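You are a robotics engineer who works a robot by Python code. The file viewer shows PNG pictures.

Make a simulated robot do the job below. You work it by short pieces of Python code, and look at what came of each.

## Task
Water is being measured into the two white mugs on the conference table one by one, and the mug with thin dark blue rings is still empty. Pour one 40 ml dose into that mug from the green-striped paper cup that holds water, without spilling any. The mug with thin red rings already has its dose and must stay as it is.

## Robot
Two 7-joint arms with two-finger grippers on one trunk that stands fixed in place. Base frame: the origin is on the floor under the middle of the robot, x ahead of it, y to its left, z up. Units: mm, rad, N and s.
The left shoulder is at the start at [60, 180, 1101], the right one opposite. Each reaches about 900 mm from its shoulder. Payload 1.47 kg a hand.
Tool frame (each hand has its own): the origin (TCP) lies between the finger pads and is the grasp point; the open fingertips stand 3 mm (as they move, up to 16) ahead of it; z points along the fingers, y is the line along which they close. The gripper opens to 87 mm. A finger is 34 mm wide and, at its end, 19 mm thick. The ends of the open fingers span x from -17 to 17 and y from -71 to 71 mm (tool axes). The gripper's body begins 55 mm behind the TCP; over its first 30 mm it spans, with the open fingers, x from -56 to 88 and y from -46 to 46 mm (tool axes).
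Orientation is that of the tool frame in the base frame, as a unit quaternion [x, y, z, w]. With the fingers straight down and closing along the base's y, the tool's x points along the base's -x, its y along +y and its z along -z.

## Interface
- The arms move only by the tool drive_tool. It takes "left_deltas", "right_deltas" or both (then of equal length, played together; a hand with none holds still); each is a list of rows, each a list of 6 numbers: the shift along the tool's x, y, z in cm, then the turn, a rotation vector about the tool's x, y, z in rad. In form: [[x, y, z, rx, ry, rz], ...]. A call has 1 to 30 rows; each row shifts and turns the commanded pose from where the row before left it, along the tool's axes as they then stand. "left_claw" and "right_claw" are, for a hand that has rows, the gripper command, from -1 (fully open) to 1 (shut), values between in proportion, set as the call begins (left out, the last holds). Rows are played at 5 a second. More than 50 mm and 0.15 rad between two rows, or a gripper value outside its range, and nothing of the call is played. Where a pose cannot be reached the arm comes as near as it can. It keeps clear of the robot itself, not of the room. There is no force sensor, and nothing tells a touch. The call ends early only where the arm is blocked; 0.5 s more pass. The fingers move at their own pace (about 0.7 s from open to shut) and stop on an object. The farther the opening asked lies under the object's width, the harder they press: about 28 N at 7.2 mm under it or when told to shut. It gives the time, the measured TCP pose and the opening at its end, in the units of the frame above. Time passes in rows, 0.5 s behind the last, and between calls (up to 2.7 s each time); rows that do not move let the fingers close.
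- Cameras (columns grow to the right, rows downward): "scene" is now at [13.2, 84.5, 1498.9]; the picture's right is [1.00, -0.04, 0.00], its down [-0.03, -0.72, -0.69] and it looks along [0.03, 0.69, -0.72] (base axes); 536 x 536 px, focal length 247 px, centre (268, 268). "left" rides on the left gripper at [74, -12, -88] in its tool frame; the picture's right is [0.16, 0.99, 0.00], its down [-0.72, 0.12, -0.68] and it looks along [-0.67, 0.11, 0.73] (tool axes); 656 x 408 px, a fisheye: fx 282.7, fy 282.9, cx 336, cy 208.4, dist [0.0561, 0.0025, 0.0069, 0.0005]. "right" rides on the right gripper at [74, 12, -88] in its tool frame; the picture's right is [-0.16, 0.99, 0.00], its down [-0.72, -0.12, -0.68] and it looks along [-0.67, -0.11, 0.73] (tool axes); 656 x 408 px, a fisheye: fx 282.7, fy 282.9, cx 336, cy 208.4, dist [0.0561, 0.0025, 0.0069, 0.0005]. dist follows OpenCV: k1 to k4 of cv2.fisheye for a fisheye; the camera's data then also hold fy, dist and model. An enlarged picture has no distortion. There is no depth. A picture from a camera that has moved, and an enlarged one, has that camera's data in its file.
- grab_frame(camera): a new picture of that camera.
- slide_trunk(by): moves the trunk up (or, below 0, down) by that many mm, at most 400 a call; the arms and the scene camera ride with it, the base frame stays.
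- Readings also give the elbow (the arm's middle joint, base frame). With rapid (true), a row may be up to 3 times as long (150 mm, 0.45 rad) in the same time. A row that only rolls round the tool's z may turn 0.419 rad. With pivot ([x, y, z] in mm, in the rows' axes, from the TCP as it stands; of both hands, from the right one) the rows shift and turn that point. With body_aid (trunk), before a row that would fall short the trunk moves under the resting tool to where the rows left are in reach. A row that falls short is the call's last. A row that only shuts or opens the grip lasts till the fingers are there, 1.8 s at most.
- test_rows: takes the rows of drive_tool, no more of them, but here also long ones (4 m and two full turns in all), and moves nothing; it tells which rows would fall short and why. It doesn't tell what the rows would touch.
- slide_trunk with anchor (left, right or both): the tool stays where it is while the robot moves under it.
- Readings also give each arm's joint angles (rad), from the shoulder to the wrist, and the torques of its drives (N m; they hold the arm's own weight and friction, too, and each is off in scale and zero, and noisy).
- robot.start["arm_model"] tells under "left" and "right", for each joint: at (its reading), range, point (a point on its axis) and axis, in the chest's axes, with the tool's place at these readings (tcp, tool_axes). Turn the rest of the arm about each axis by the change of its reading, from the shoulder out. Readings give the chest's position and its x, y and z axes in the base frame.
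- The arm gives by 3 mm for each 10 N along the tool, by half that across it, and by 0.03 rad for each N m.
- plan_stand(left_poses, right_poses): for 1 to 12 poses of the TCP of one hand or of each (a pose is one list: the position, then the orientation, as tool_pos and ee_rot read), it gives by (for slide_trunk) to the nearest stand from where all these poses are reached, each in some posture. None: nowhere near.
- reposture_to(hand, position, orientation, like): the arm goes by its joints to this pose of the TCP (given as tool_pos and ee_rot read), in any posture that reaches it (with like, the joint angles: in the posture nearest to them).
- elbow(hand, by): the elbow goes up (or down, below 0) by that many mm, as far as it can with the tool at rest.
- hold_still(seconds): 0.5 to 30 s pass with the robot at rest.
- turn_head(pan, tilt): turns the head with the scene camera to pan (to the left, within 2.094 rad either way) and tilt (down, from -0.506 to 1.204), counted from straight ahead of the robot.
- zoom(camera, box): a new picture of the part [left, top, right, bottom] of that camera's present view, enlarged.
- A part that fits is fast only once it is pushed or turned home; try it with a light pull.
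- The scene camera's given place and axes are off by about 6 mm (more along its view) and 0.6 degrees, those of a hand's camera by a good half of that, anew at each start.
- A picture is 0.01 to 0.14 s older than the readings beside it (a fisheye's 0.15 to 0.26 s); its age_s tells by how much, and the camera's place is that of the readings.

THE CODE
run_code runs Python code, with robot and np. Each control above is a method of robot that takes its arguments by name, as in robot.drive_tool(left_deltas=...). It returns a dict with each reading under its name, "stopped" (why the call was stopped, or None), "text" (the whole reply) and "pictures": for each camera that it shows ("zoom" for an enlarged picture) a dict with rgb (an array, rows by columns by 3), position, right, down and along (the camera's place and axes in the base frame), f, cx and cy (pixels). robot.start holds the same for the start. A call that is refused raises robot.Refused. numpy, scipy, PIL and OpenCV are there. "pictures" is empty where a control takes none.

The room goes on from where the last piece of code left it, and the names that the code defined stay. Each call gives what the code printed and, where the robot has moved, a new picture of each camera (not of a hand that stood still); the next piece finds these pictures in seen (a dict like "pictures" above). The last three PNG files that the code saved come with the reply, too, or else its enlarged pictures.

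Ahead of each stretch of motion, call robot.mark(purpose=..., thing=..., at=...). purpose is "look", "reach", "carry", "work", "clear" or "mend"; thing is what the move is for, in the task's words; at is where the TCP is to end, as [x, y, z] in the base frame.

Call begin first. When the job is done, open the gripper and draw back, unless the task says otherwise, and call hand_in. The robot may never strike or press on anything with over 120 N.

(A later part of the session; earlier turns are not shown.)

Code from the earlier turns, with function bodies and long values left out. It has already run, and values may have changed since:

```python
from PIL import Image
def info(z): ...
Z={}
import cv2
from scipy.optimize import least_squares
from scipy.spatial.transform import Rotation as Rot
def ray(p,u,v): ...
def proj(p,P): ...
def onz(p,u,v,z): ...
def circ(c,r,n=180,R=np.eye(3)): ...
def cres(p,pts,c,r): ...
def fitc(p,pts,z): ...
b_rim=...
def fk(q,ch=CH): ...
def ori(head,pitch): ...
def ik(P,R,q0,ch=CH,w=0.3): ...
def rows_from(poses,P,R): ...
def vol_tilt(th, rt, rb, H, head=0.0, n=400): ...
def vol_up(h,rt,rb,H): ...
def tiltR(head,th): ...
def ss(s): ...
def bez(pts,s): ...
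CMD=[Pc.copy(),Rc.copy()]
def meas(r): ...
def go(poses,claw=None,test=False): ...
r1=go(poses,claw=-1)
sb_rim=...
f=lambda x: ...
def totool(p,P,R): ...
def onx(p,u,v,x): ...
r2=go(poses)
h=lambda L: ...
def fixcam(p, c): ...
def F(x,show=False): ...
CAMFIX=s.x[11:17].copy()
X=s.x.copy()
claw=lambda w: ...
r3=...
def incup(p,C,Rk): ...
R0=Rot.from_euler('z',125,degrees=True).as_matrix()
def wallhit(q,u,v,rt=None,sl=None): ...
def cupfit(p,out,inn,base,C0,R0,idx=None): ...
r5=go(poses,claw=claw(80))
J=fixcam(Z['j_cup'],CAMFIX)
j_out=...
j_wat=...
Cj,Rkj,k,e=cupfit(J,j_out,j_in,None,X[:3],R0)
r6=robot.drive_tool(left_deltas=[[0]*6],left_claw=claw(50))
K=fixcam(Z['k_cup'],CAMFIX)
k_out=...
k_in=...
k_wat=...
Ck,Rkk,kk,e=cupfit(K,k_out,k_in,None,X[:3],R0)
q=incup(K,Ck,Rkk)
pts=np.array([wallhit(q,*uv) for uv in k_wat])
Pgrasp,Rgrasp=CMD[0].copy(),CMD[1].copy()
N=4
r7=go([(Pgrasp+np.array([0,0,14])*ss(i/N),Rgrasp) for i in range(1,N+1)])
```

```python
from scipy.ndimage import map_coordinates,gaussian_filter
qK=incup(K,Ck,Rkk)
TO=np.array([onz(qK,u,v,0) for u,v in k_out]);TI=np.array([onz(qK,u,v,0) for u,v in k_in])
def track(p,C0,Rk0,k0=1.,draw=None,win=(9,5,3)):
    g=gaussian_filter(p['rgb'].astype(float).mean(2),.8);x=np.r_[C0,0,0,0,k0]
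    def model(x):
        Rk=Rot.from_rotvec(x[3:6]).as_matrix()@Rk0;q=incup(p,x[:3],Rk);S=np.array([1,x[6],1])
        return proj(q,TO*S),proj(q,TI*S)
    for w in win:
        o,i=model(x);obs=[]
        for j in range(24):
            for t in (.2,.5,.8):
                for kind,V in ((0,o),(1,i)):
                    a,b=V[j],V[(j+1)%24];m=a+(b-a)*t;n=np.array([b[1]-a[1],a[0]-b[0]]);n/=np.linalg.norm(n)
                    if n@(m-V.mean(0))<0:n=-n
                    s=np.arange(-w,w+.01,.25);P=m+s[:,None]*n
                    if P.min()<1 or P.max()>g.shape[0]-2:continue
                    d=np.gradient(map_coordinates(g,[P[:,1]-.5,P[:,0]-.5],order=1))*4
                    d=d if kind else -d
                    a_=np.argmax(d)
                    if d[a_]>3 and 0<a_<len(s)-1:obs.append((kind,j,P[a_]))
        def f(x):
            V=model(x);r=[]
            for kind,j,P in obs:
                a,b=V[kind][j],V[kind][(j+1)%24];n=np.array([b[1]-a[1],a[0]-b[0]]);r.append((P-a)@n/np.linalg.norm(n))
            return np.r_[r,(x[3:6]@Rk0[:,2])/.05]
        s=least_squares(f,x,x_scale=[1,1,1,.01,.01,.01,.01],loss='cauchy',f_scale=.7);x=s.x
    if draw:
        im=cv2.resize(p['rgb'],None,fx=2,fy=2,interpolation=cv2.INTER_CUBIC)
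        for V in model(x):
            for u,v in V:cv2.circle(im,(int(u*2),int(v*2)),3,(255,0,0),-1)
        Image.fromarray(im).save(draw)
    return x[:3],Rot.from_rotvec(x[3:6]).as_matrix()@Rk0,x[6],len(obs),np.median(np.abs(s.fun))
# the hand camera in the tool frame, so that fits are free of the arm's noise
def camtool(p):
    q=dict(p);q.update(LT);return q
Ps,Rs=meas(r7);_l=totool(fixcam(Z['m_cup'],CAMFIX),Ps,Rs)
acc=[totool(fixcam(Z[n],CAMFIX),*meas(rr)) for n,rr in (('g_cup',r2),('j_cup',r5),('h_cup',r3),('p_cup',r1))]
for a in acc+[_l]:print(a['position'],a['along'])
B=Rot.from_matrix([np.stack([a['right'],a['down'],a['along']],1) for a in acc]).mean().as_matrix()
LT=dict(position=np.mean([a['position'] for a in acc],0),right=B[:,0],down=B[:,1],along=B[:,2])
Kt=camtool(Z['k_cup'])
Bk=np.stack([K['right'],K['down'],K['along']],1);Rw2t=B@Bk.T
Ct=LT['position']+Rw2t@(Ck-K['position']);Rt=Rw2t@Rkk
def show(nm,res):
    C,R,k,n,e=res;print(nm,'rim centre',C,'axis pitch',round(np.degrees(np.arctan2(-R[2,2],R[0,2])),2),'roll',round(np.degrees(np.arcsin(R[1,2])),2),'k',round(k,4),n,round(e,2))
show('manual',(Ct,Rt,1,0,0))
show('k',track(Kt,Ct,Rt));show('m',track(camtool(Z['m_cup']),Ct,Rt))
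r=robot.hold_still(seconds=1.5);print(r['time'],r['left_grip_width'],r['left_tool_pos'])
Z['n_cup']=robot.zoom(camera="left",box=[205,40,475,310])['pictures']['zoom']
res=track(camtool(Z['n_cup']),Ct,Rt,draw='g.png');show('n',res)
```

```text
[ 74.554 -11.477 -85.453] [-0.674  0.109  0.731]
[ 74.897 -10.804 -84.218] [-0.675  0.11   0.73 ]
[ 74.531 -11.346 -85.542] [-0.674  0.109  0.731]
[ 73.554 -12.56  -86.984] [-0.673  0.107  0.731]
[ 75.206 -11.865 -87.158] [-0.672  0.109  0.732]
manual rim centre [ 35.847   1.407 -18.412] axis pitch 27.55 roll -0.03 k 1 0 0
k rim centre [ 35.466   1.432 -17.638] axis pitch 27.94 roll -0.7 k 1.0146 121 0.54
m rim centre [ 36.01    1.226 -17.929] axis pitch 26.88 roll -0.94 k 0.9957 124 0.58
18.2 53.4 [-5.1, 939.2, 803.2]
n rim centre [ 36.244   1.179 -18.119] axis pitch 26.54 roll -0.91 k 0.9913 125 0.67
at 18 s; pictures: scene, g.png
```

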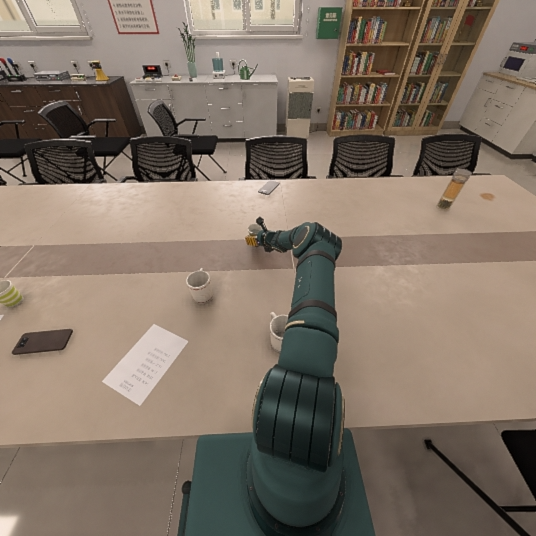

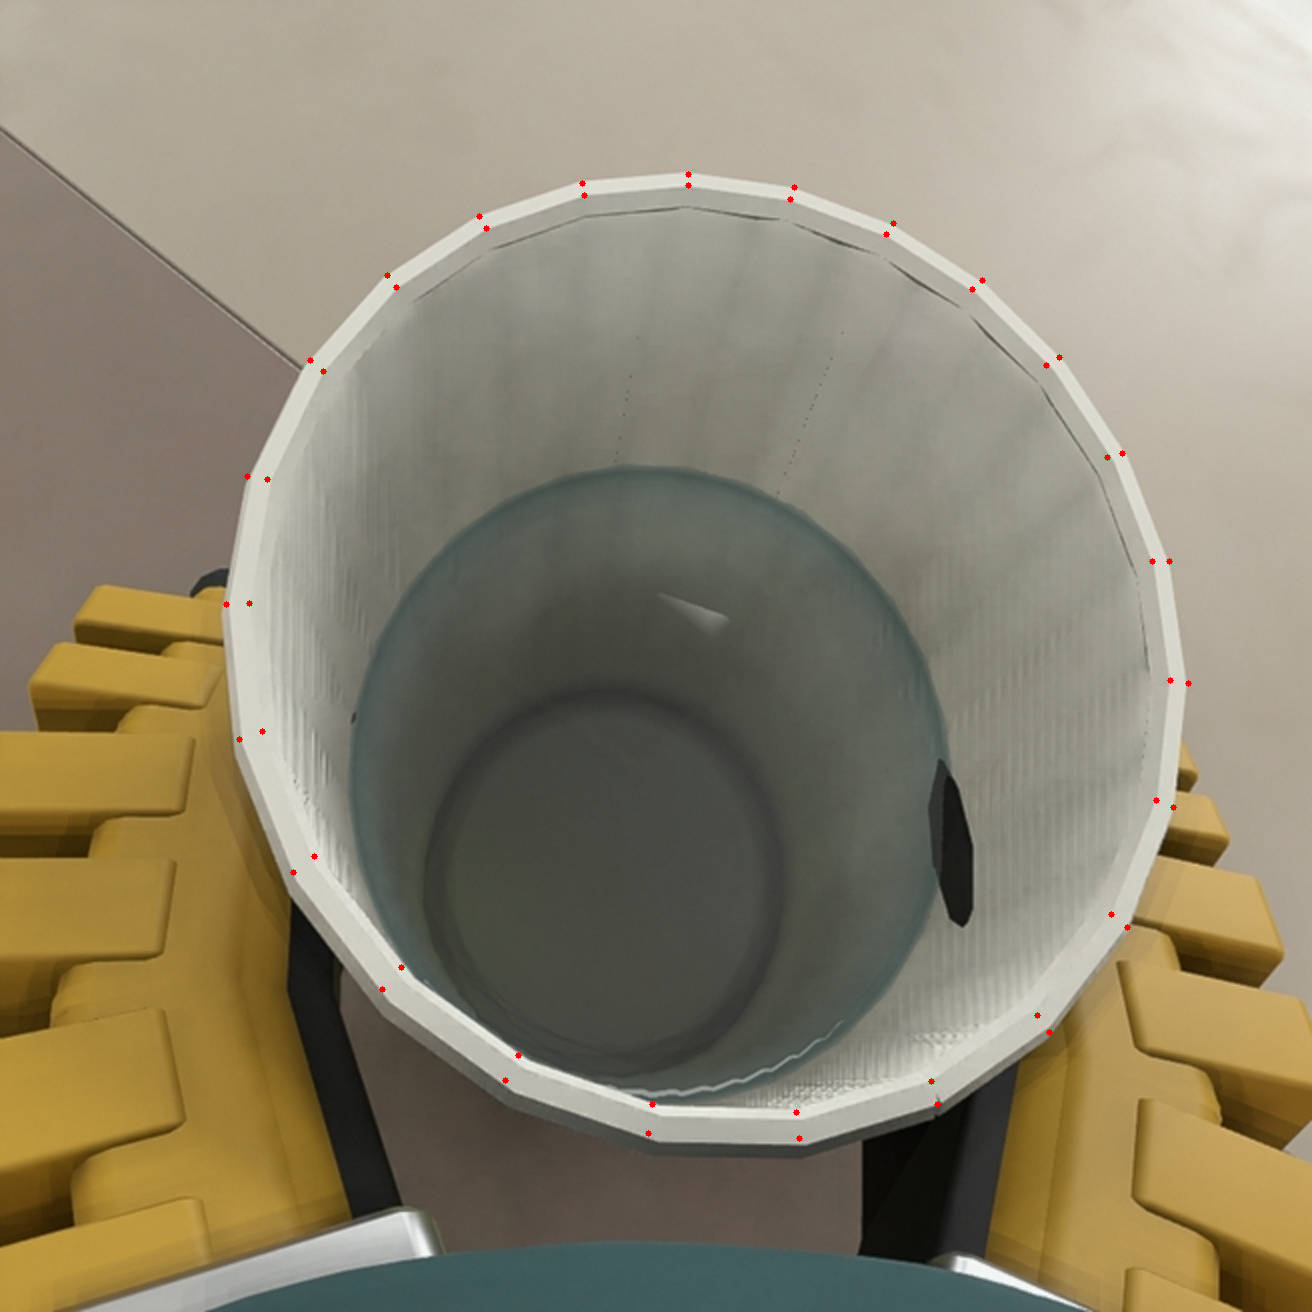

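```python
RT,RF,HI=34.45,24.6,74.5
V0=vol_up(HI-28,RT,RF,HI);print('V0',V0)
for th in range(38,60,2):print(th,[round(V0-vol_tilt(th,RT,RF,HI,hd),1) for hd in (0,1,2,3)])
MUG=np.array([75.,465,851]);HP=188
fdir=np.array([np.cos(np.radians(HP)),np.sin(np.radians(HP)),0])
Rt=Rot.from_euler('y',0).as_matrix()@ori(0,27.2).T   # cup axes (forward, left, up) in the tool frame
LIP_t=Ct+Rt@np.array([35.5,0,0]);print('lip in tool',LIP_t)
def pourpose(th,back,dz,side=0):
    R=ori(HP,27.2+th);lip=MUG-fdir*back+np.array([0,0,dz])+side*np.array([-fdir[1],fdir[0],0])
    return lip-R@LIP_t,R
def clearance(P,R):
    a=np.linspace(0,2*np.pi,48);pts=[]
    for z in np.linspace(0,-80,17):
        r=36.5 if z==0 else 35.5+z*.12
        pts+= list(Ct+np.stack([r*np.cos(a),r*np.sin(a),z+0*a],1)@Rt.T)
    pts+=[[x,y,z] for x in (-17,0,17) for y in (-55,-40,-27,27,40,55) for z in (14,0,-20,-50)]
    pts+=[[x,y,-55] for x in (-56,88) for y in (-46,0,46)]
    w=np.array(pts)@R.T+P
    dr=np.maximum(np.hypot(w[:,0]-MUG[0],w[:,1]-MUG[1])-41,0);dz=np.maximum(w[:,2]-MUG[2],0)
    return np.hypot(dr,dz).min(),w[:,2].min()-751
for th,back,dz in ((20,48,48),(30,30,45),(38,17,38),(42,15,35),(50,15,28),(56,15,24)):print(th,np.round(clearance(*pourpose(th,back,dz)),1))
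P1,R1=pourpose(20,48,48);P0_,R0_=CMD[0].copy(),CMD[1].copy();N=24
poses=[]
for i in range(1,N+1):
    s=ss(i/N);tl=20*ss(np.clip((i/N-.6)/.4,0,1))
    poses.append((bez([P0_,P0_+[10,-30,90],P1+[70,170,15],P1],s),ori(125+(HP-125)*s,27+.2*s+tl)))
print([round(clearance(*p)[0]) for p in poses])
more=[pourpose(*a) for a in ((30,30,45),(38,17,38),(44,15,33),(50,15,28),(57,15,24))]
go(poses+more,test=True)
```

```text
V0 112.33859943252094
38 [np.float64(-7.0), np.float64(-10.9), np.float64(-14.8), np.float64(-18.6)]
40 [np.float64(-1.6), np.float64(-5.5), np.float64(-9.4), np.float64(-13.3)]
42 [np.float64(4.1), np.float64(0.1), np.float64(-3.9), np.float64(-7.9)]
44 [np.float64(9.9), np.float64(5.9), np.float64(1.8), np.float64(-2.2)]
46 [np.float64(16.1), np.float64(11.9), np.float64(7.8), np.float64(3.7)]
48 [np.float64(22.5), np.float64(18.3), np.float64(14.0), np.float64(9.8)]
50 [np.float64(29.2), np.float64(24.9), np.float64(20.6), np.float64(16.3)]
52 [np.float64(36.3), np.float64(31.9), np.float64(27.5), np.float64(23.1)]
54 [np.float64(43.6), np.float64(39.2), np.float64(34.8), np.float64(30.3)]
56 [np.float64(50.8), np.float64(46.5), np.float64(42.1), np.float64(37.6)]
58 [np.float64(57.7), np.float64(53.6), np.float64(49.3), np.float64(44.9)]
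lip in tool [52.074  1.407 13.162]
20 [27.9 76.1]
30 [18.3 80.5]
38 [ 9.9 80.9]
42 [ 9.5 82. ]
50 [ 9.4 83.9]
56 [ 9.6 87.2]
[352, 351, 347, 341, 332, 320, 305, 286, 265, 242, 220, 195, 170, 141, 114, 92, 75, 64, 57, 50, 41, 34, 29, 28]
rows 29 max mm 39.35946041037336 max rad 0.1745329251994329
every row is in reach
at 18 s; pictures: scene
```

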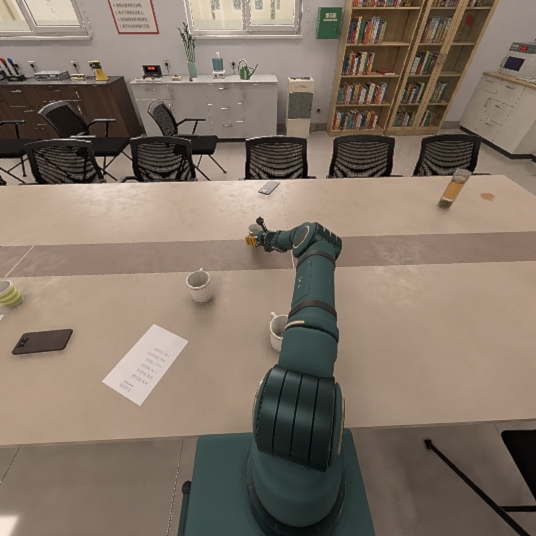

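```python
robot.mark(purpose="carry",thing="green-striped paper cup that holds water",at=P1.tolist())
r8=go(poses)
Z['o_mug']=info(robot.zoom(camera="left",box=[235,0,435,130]))
Z['o_cup']=info(robot.zoom(camera="left",box=[205,40,475,310]))
Z['o_s']=info(robot.zoom(camera="scene",box=[255,280,345,370]))
```

```text
rows 24 max mm 39.35946041037336 max rad 0.07221494974216902
t 23.5 stopped None pos [170.7 476.8 875. ] err [ 1.279 -0.05   1.724] rot err deg [-0.147 -0.232  0.074] grip 53.4 q [0.614, 0.525, -0.386, 2.131, -0.658, 0.932, -0.194]
{'position': array([176.8, 467.5, 990.3]), 'right': array([-0.253,  0.962,  0.105]), 'down': array([0.967, 0.253, 0.008]), 'along': array([-0.019,  0.103, -0.995]), 'f': np.float64(754.1), 'cx': np.float64(331.4), 'cy': np.float64(776.3), 'age_s': np.float64(0.215)} (656, 656, 3)
{'position': array([176.8, 467.5, 990.3]), 'right': array([-0.253,  0.962,  0.105]), 'down': array([0.967, 0.253, 0.008]), 'along': array([-0.019,  0.103, -0.995]), 'f': np.float64(575.2), 'cx': np.float64(316.6), 'cy': np.float64(418.0), 'age_s': np.float64(0.217)} (656, 656, 3)
{'position': array([  13.3,   84.6, 1499.6]), 'right': array([ 0.999, -0.038,  0.   ]), 'down': array([-0.027, -0.72 , -0.694]), 'along': array([ 0.026,  0.693, -0.72 ]), 'f': np.float64(1471.8), 'cx': np.float64(77.4), 'cy': np.float64(-71.5), 'age_s': np.float64(0.04)} (536, 536, 3)
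at 24 s; pictures: scene, left, 069_zoom.png, 070_zoom.png, 071_zoom.png
```

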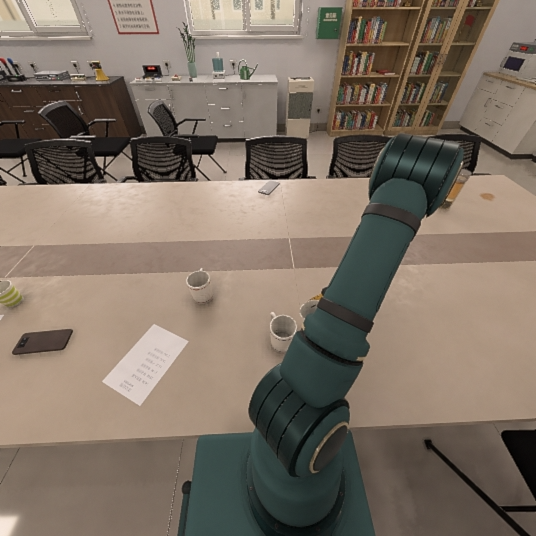

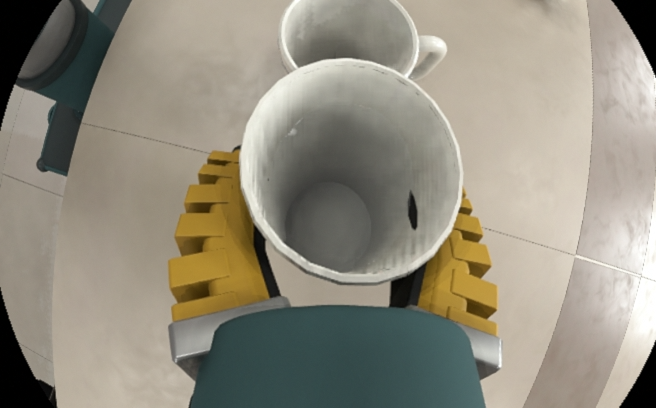

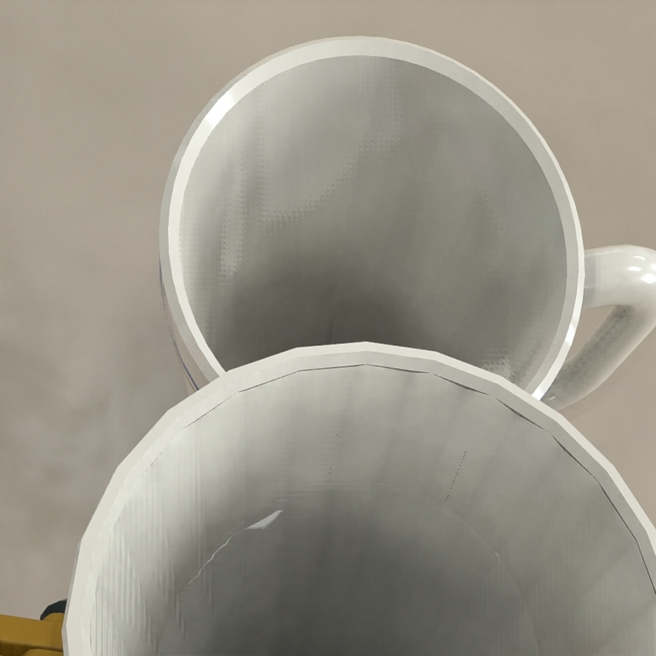

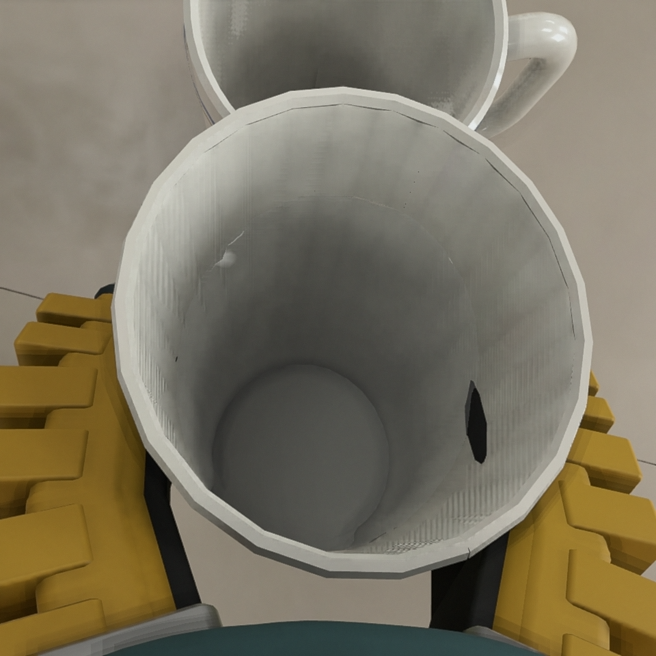

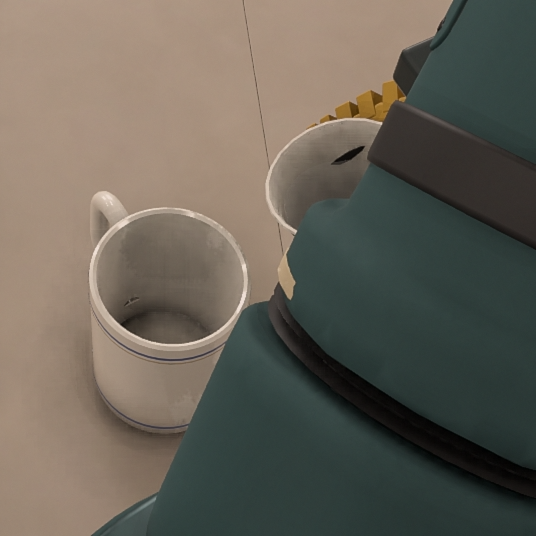

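```python
o_rim=[(197,385),(172,325),(160,255),(166,180),(197,115),(245,71),(305,43),(360,36),(420,47),(485,82),(540,137),(574,205),(585,275),(577,335),(548,392)]
o_inn=[(226,372),(195,315),(181,245),(190,175),(228,112),(290,68),(360,55),(425,68),(490,108),(545,180),(567,260),(560,335),(530,398)]
O=fixcam(Z['o_mug'],CAMFIX);Lb=fixcam(Z['l_blue2'],CAMFIX)
for zz in (845,848,851,854):print(zz,fitc(O,o_rim,zz),fitc(O,o_inn,zz)[0],fitc(Lb,b_rim,zz)[0],fitc(Z['s_blue'],sb_rim,zz)[0])
Z['o_cup2']=robot.zoom(camera="left",box=[205,40,475,310])['pictures']['zoom']
Image.fromarray(Z['o_cup2']['rgb']).resize((1312,1312),Image.BICUBIC).save('g.png')
```

```text
845 (array([ 74.526, 465.082,  41.878]), np.float64(1.0659553056260478)) [ 74.092 465.607  38.058] [ 77.275 462.747  41.48 ] [ 74.302 470.193  40.775]
848 (array([ 76.617, 465.128,  41.01 ]), np.float64(1.043853127903894)) [ 76.192 465.642  37.269] [ 76.549 463.686  41.124] [ 74.022 468.424  40.588]
851 (array([ 78.709, 465.173,  40.142]), np.float64(1.0217509506023106)) [ 78.292 465.677  36.48 ] [ 75.823 464.625  40.768] [ 73.742 466.655  40.401]
854 (array([ 80.8  , 465.219,  39.273]), np.float64(0.9996487734138455)) [ 80.393 465.711  35.69 ] [ 75.097 465.564  40.412] [ 73.462 464.886  40.214]
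at 24 s; pictures: g.png
```

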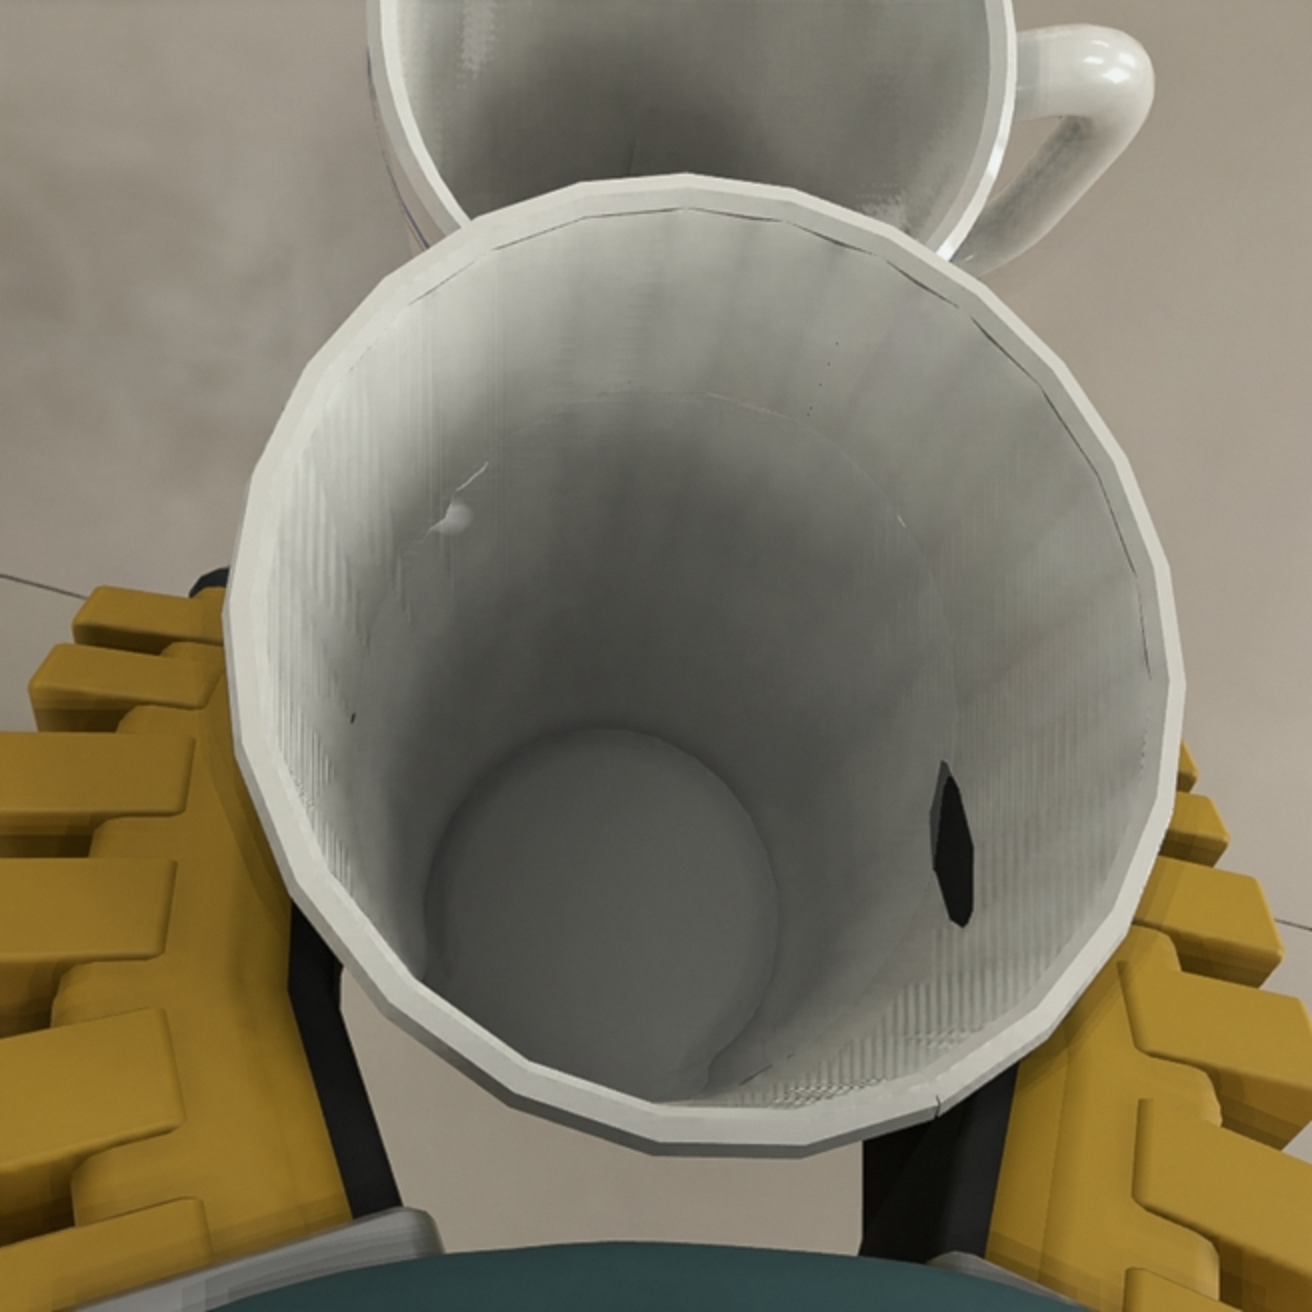

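```python
MUG=np.array([76.5,465,848.5])
SL=(RT-RF)/HI
Rt_cam=Rw2t@Rkk   # cup axes as fitted in the hand camera
def wallhit2(q,u,v,k=.87):
    o=q['position']*[1,1/k,1];d=ray(q,u,v)*[1,1/k,1]
    a=d[0]**2+d[1]**2-(SL*d[2])**2;b=2*(o[0]*d[0]+o[1]*d[1]-SL*d[2]*(RT+SL*o[2]));c=o[0]**2+o[1]**2-(RT+SL*o[2])**2
    t=(-b+np.sqrt(b*b-4*a*c))/(2*a);return (o+t*d)*[1,k,1]
def gauge(p,r,pts):
    Pm,Rm=meas(r);up=(Rm@Rt).T@np.array([0,0,1.]);th=np.degrees(np.arccos(up[2]))
    q=incup(camtool(p),Ct,Rt_cam);print('tilt',round(th,2),'side',round(np.degrees(np.arcsin(up[1])),2))
    for uv in pts:
        w=wallhit2(q,*uv);hd=(w-[RT,0,0])@up
        print('  ',uv,np.round(w,1),'over lip',round(hd,2),'V',round(vol_tilt(max(th,.01),RT,RF,HI,hd,n=2000),1))
gauge(Z['k_cup'],r6,k_wat[2:8])
gauge(Z['o_cup2'],r8,h([(489,463),(560,408),(680,393),(740,399),(800,417),(903,523),(790,1055),(745,1083)]))
a=Z['o_cup2']['rgb'].astype(float).mean(2);d=a-gaussian_filter(a,6)
Image.fromarray(np.clip(128+d*14,0,255).astype(np.uint8)).resize((1312,1312),Image.BICUBIC).save('g.png')
```

```text
tilt 0.21 side -0.19
   (220.0, 270.0) [ 17.3  22.3 -26.6] over lip -26.68 V 115.9
   (270.0, 241.0) [ 26.2  14.1 -27.9] over lip -27.94 V 112.1
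   (322.5, 232.5) [ 30.3   4.2 -28.3] over lip -28.28 V 111.1
   (375.0, 243.5) [ 29.8  -6.4 -28.3] over lip -28.3 V 111.1
   (420.0, 272.5) [ 24.8 -15.7 -28.4] over lip -28.32 V 111.0
   (455.0, 317.5) [ 15.9 -22.9 -28.2] over lip -28.19 V 111.4
tilt 20.21 side 0.18
   (244.5, 231.5) [ 23.1  18.7 -22.1] over lip -16.74 V 105.7
   (280.0, 204.0) [ 28.1  13.1 -19.5] over lip -16.05 V 107.9
   (340.0, 196.5) [ 31.8   2.5 -19.2] over lip -17.12 V 104.6
   (370.0, 199.5) [ 31.8  -3.  -18.7] over lip -16.63 V 106.1
   (400.0, 208.5) [ 30.5  -8.6 -18.2] over lip -15.73 V 108.9
   (451.5, 261.5) [ 22.7 -19.3 -20.6] over lip -15.34 V 110.1
   (395.0, 527.5) [-24.  -15.  -36.8] over lip -14.39 V 113.1
   (372.5, 541.5) [-27.2 -10.6 -35.1] over lip -11.62 V 122.0
at 24 s; pictures: g.png
```

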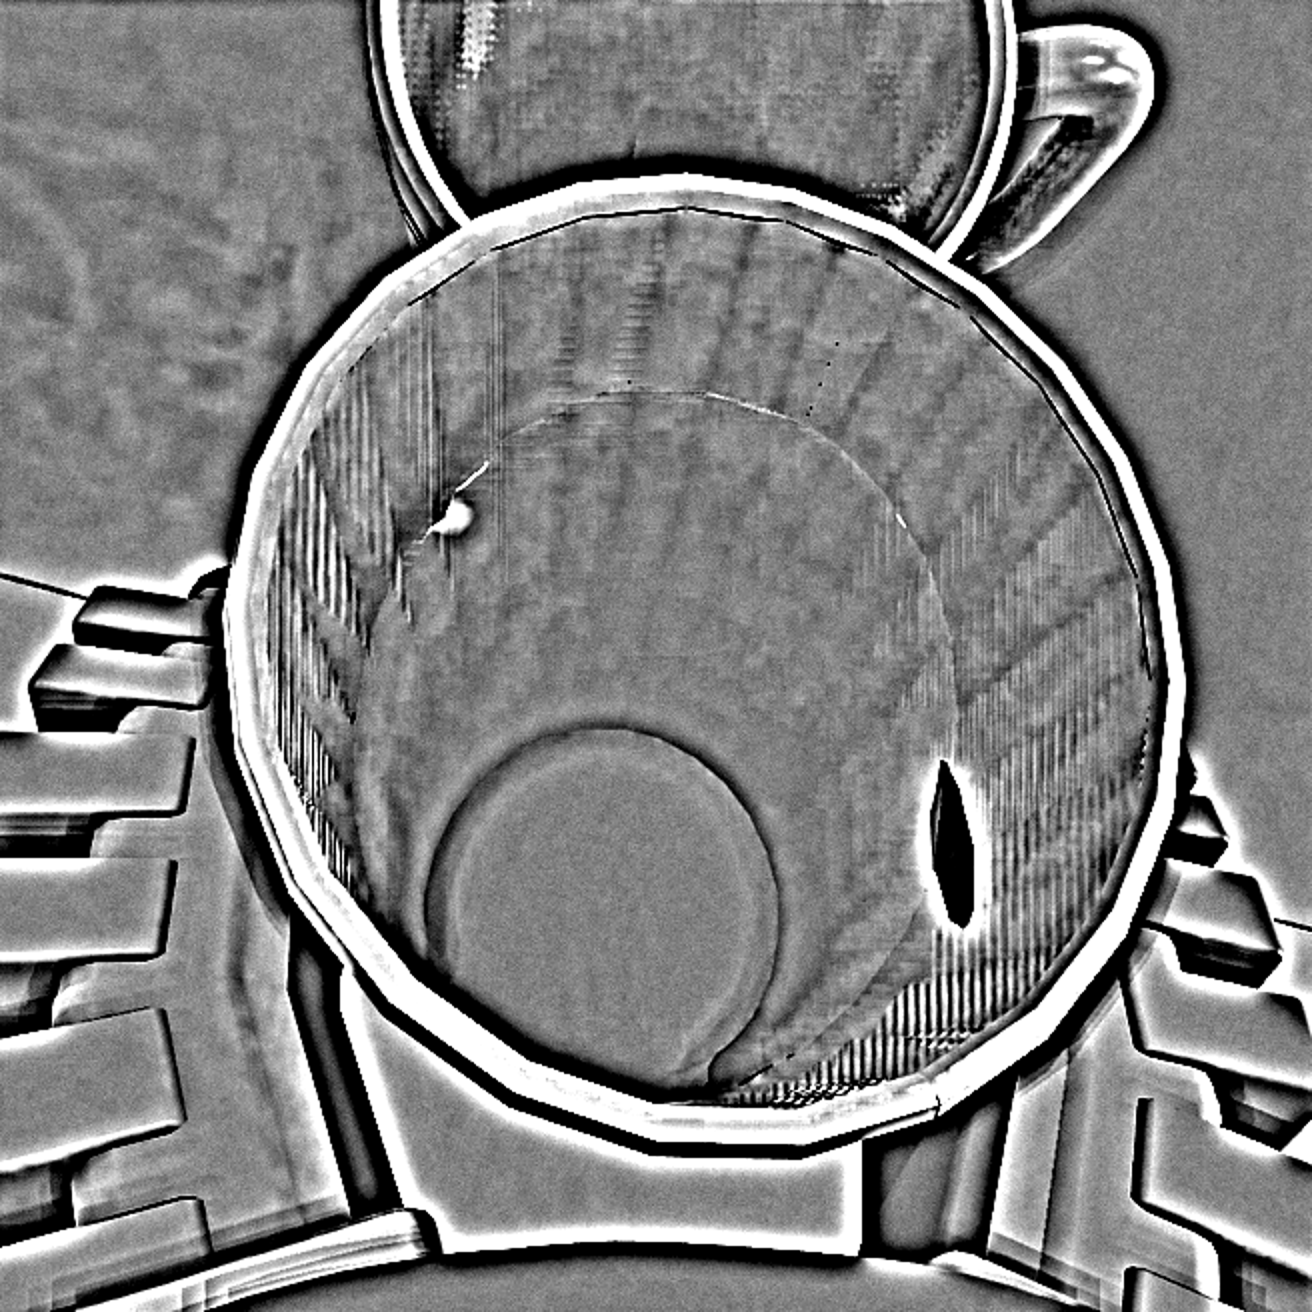

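```python
from scipy.interpolate import PchipInterpolator as PC
TH=[20,30,36,40,44,50,57,62]
fb=PC(TH,[48,28,17,15,15,15,15,15]);fz=PC(TH,[48,44,39,36,33,28,24,22])
pp=lambda th:pourpose(th,float(fb(th)),float(fz(th)))
N=8;d0=CMD[0]-pp(20)[0]
poses=[]
for i in range(1,N+1):
    s=ss(i/N);P,R=pp(20+17*s);poses.append((P+d0*(1-s),R))
print([round(clearance(*p)[0],1) for p in poses])
robot.mark(purpose="work",thing="pour 40 ml of water into the mug with thin dark blue rings",at=poses[-1][0].tolist())
r9=go(poses)
def look(nm,sbox=[255,300,315,360]):
    Z[nm]=robot.zoom(camera="left",box=[205,40,475,310])['pictures']['zoom']
    Z[nm+'s']=robot.zoom(camera="scene",box=sbox)['pictures']['zoom']
    a=Z[nm]['rgb'].astype(float).mean(2);d=a-gaussian_filter(a,6)
    Image.fromarray(Z[nm]['rgb']).resize((1312,1312),Image.BICUBIC).save('g.png')
    Image.fromarray(np.clip(128+d*12,0,255).astype(np.uint8)).resize((1312,1312),Image.BICUBIC).save('e.png')
    Image.fromarray(Z[nm+'s']['rgb']).save('h.png')
```

```text
[np.float64(27.0), np.float64(24.7), np.float64(21.5), np.float64(17.8), np.float64(14.0), np.float64(10.2), np.float64(8.9), np.float64(8.7)]
rows 8 max mm 5.0670426780711715 max rad 0.05447336220091674
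t 26.1 stopped None pos [145.2 473.6 877.4] err [0.301 0.407 1.485] rot err deg [-0.154 -0.08   0.041] grip 53.4 q [0.703, 0.353, -0.408, 2.309, -0.714, 0.606, -0.257]
at 26 s; pictures: scene, left
```

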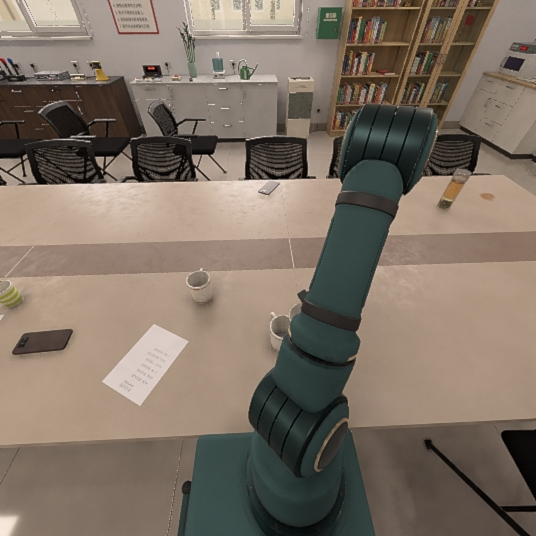

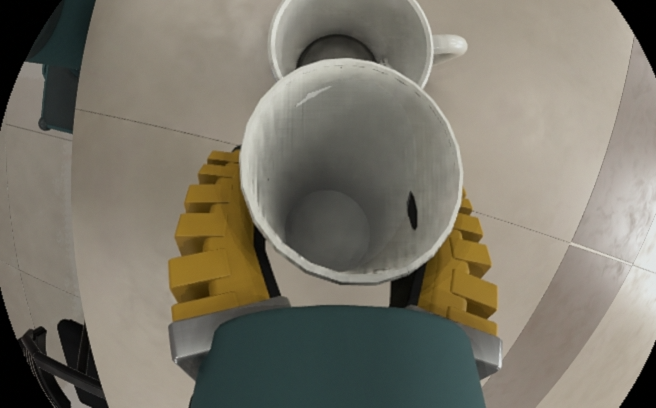

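```python
look('t37')
```

```text
at 27 s; pictures: g.png, e.png, h.png
```

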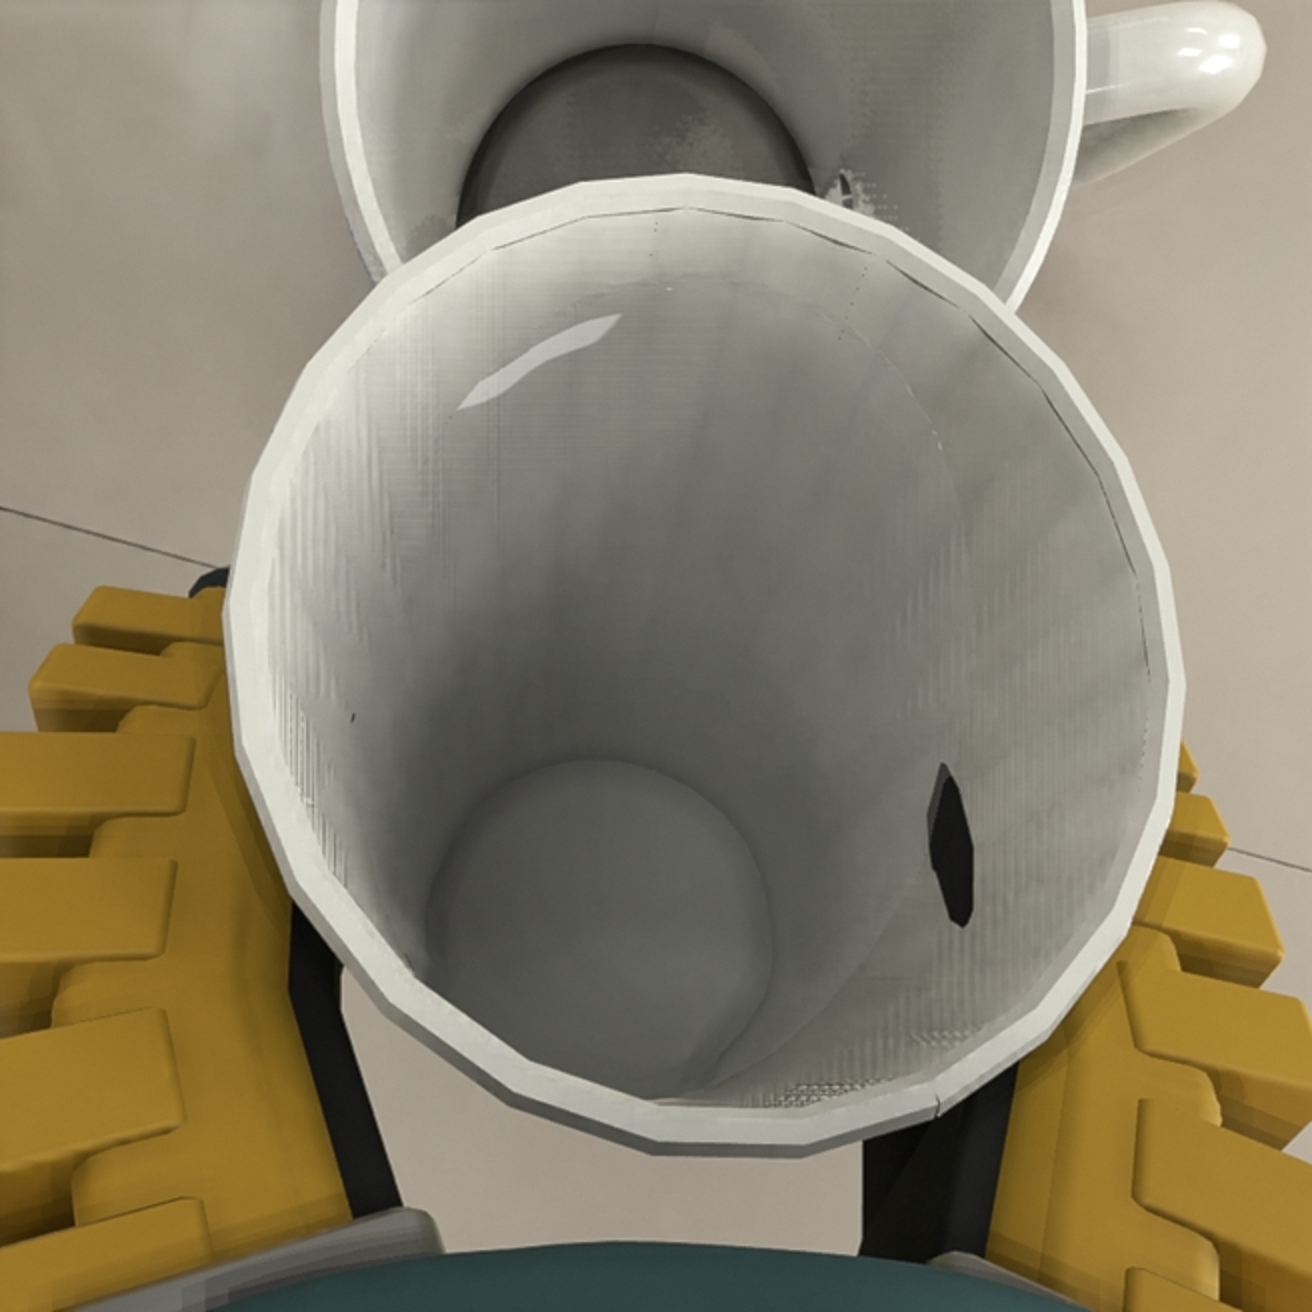

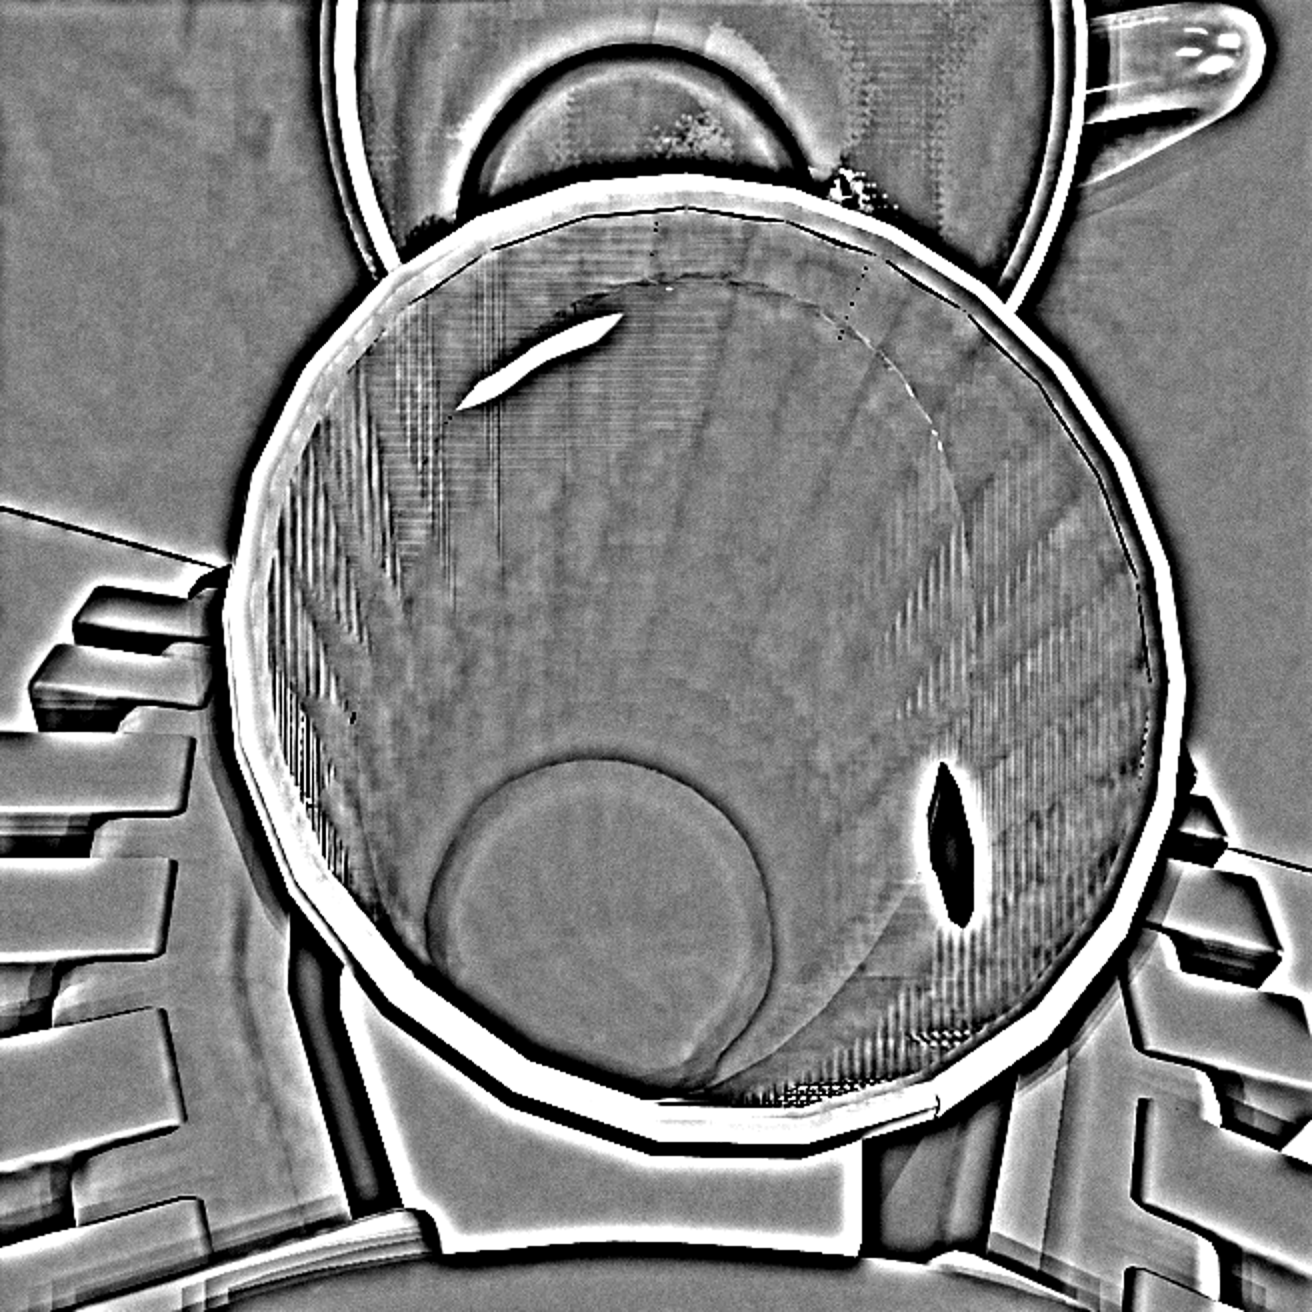

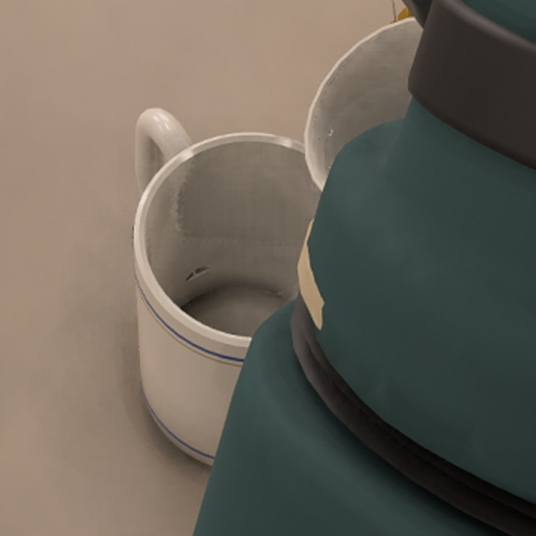

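```python
gauge(Z['t37'],r9,h([(450,415),(575,303),(630,285),(700,277),(770,289),(830,317),(880,358),(910,390),(940,446),(960,515),(975,620),(905,905),(850,975),(790,1037),(730,1078)]))
T=fixcam(Z['t37'],CAMFIX)
fl=h([(456,222),(468,165),(500,107),(560,60),(640,43),(710,58),(770,105),(805,160),(815,190)])
ri_=h([(356,20),(357,100),(368,180),(396,262),(1054,30),(1051,120),(1033,200),(1000,282)])
ro_=h([(323,20),(322,100),(338,190),(374,286),(1086,30),(1085,120),(1062,220),(1019,313)])
print('rim in',fitc(T,ri_,848.5),'rim out',fitc(T,ro_,848.5))
for zz in (753,757,761,765):print(zz,fitc(T,fl,zz))
fl0=[(276,198),(257,235),(251,275),(258,320),(280,368),(315,410),(355,437),(400,447),(435,441)]
for zz in (753,757,761,765):print(zz,fitc(Lb,fl0,zz))
```

```text
tilt 37.06 side 0.16
   (225.0, 207.5) [ 20.9  21.8 -13.7] over lip -2.73 V 111.5
   (287.5, 151.5) [29.8 12.9 -8.8] over lip -4.17 V 106.2
   (315.0, 142.5) [31.9  8.7 -8. ] over lip -4.8 V 103.9
   (350.0, 138.5) [33.3  3.1 -7.3] over lip -5.11 V 102.7
   (385.0, 144.5) [33.3 -2.8 -7.3] over lip -5.12 V 102.7
   (415.0, 158.5) [32.1 -8.1 -7.8] over lip -4.83 V 103.8
   (440.0, 179.0) [ 29.8 -12.8  -8.9] over lip -4.35 V 105.5
   (455.0, 195.0) [ 27.8 -15.7  -9.7] over lip -3.77 V 107.7
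   (470.0, 223.0) [ 24.4 -19.2 -11.8] over lip -3.38 V 109.1
   (480.0, 257.5) [ 20.1 -22.2 -14.8] over lip -3.21 V 109.7
   (487.5, 310.0) [ 12.8 -25.4 -19.2] over lip -2.39 V 112.8
   (452.5, 452.5) [ -9.4 -24.7 -34.1] over lip -0.9 V 118.4
   (425.0, 487.5) [-15.  -21.7 -40.6] over lip -2.61 V 112.0
   (395.0, 518.5) [-21.  -16.9 -44.1] over lip -1.79 V 115.0
   (365.0, 539.0) [-25.6 -11.1 -44. ] over lip 1.08 V 126.0
rim in (array([ 77.072, 463.463,  36.908]), np.float64(0.1810627945042924)) rim out (array([ 77.21 , 463.672,  40.396]), np.float64(0.09766432736386577))
753 (array([ 76.373, 462.662,  33.933]), np.float64(0.23715420369497764))
757 (array([ 77.077, 462.574,  33.351]), np.float64(0.23308978991352092))
761 (array([ 77.78 , 462.486,  32.77 ]), np.float64(0.22902537602619333))
765 (array([ 78.484, 462.398,  32.188]), np.float64(0.22496096230930362))
753 (array([ 76.951, 462.702,  34.399]), np.float64(0.3272468532282815))
757 (array([ 76.188, 463.693,  34.088]), np.float64(0.32428252914953504))
761 (array([ 75.424, 464.685,  33.776]), np.float64(0.3213182050557606))
765 (array([ 74.661, 465.677,  33.465]), np.float64(0.3183538809610056))
at 27 s; pictures: none, as the robot has not moved
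```

```python
Z['mug_dry']=robot.zoom(camera="left",box=[285,10,395,120])['pictures']['zoom']
Z['mug_dry_s']=robot.zoom(camera="scene",box=[265,308,305,348])['pictures']['zoom']
MUG=np.array([77.,464,848.5])
def tip(a,b,N,hold=0):
    d0=CMD[0]-pp(a)[0];poses=[]
    for i in range(1,N+1):
        s=ss(i/N);P,R=pp(a+(b-a)*s);poses.append((P+d0*(1-s),R))
    return poses+[poses[-1]]*hold
poses=tip(37,51,11)
robot.mark(purpose="work",thing="pour 40 ml of water into the mug with thin dark blue rings",at=poses[-1][0].tolist())
r10=go(poses)
look('t51a')
Image.fromarray(np.hstack([Z['mug_dry']['rgb'],cv2.resize(Z['mug_dry_s']['rgb'],(656,656))])).save('e.png')
```

```text
rows 11 max mm 0.44361480955003196 max rad 0.03322813166456507
t 29.4 stopped None pos [145.5 472.9 879.2] err [0.307 0.736 1.13 ] rot err deg [ 0.144 -0.049  0.059] grip 53.4 q [0.819, 0.25, -0.38, 2.4, -0.661, 0.363, -0.396]
at 31 s; pictures: scene, left, g.png, h.png, e.png
```

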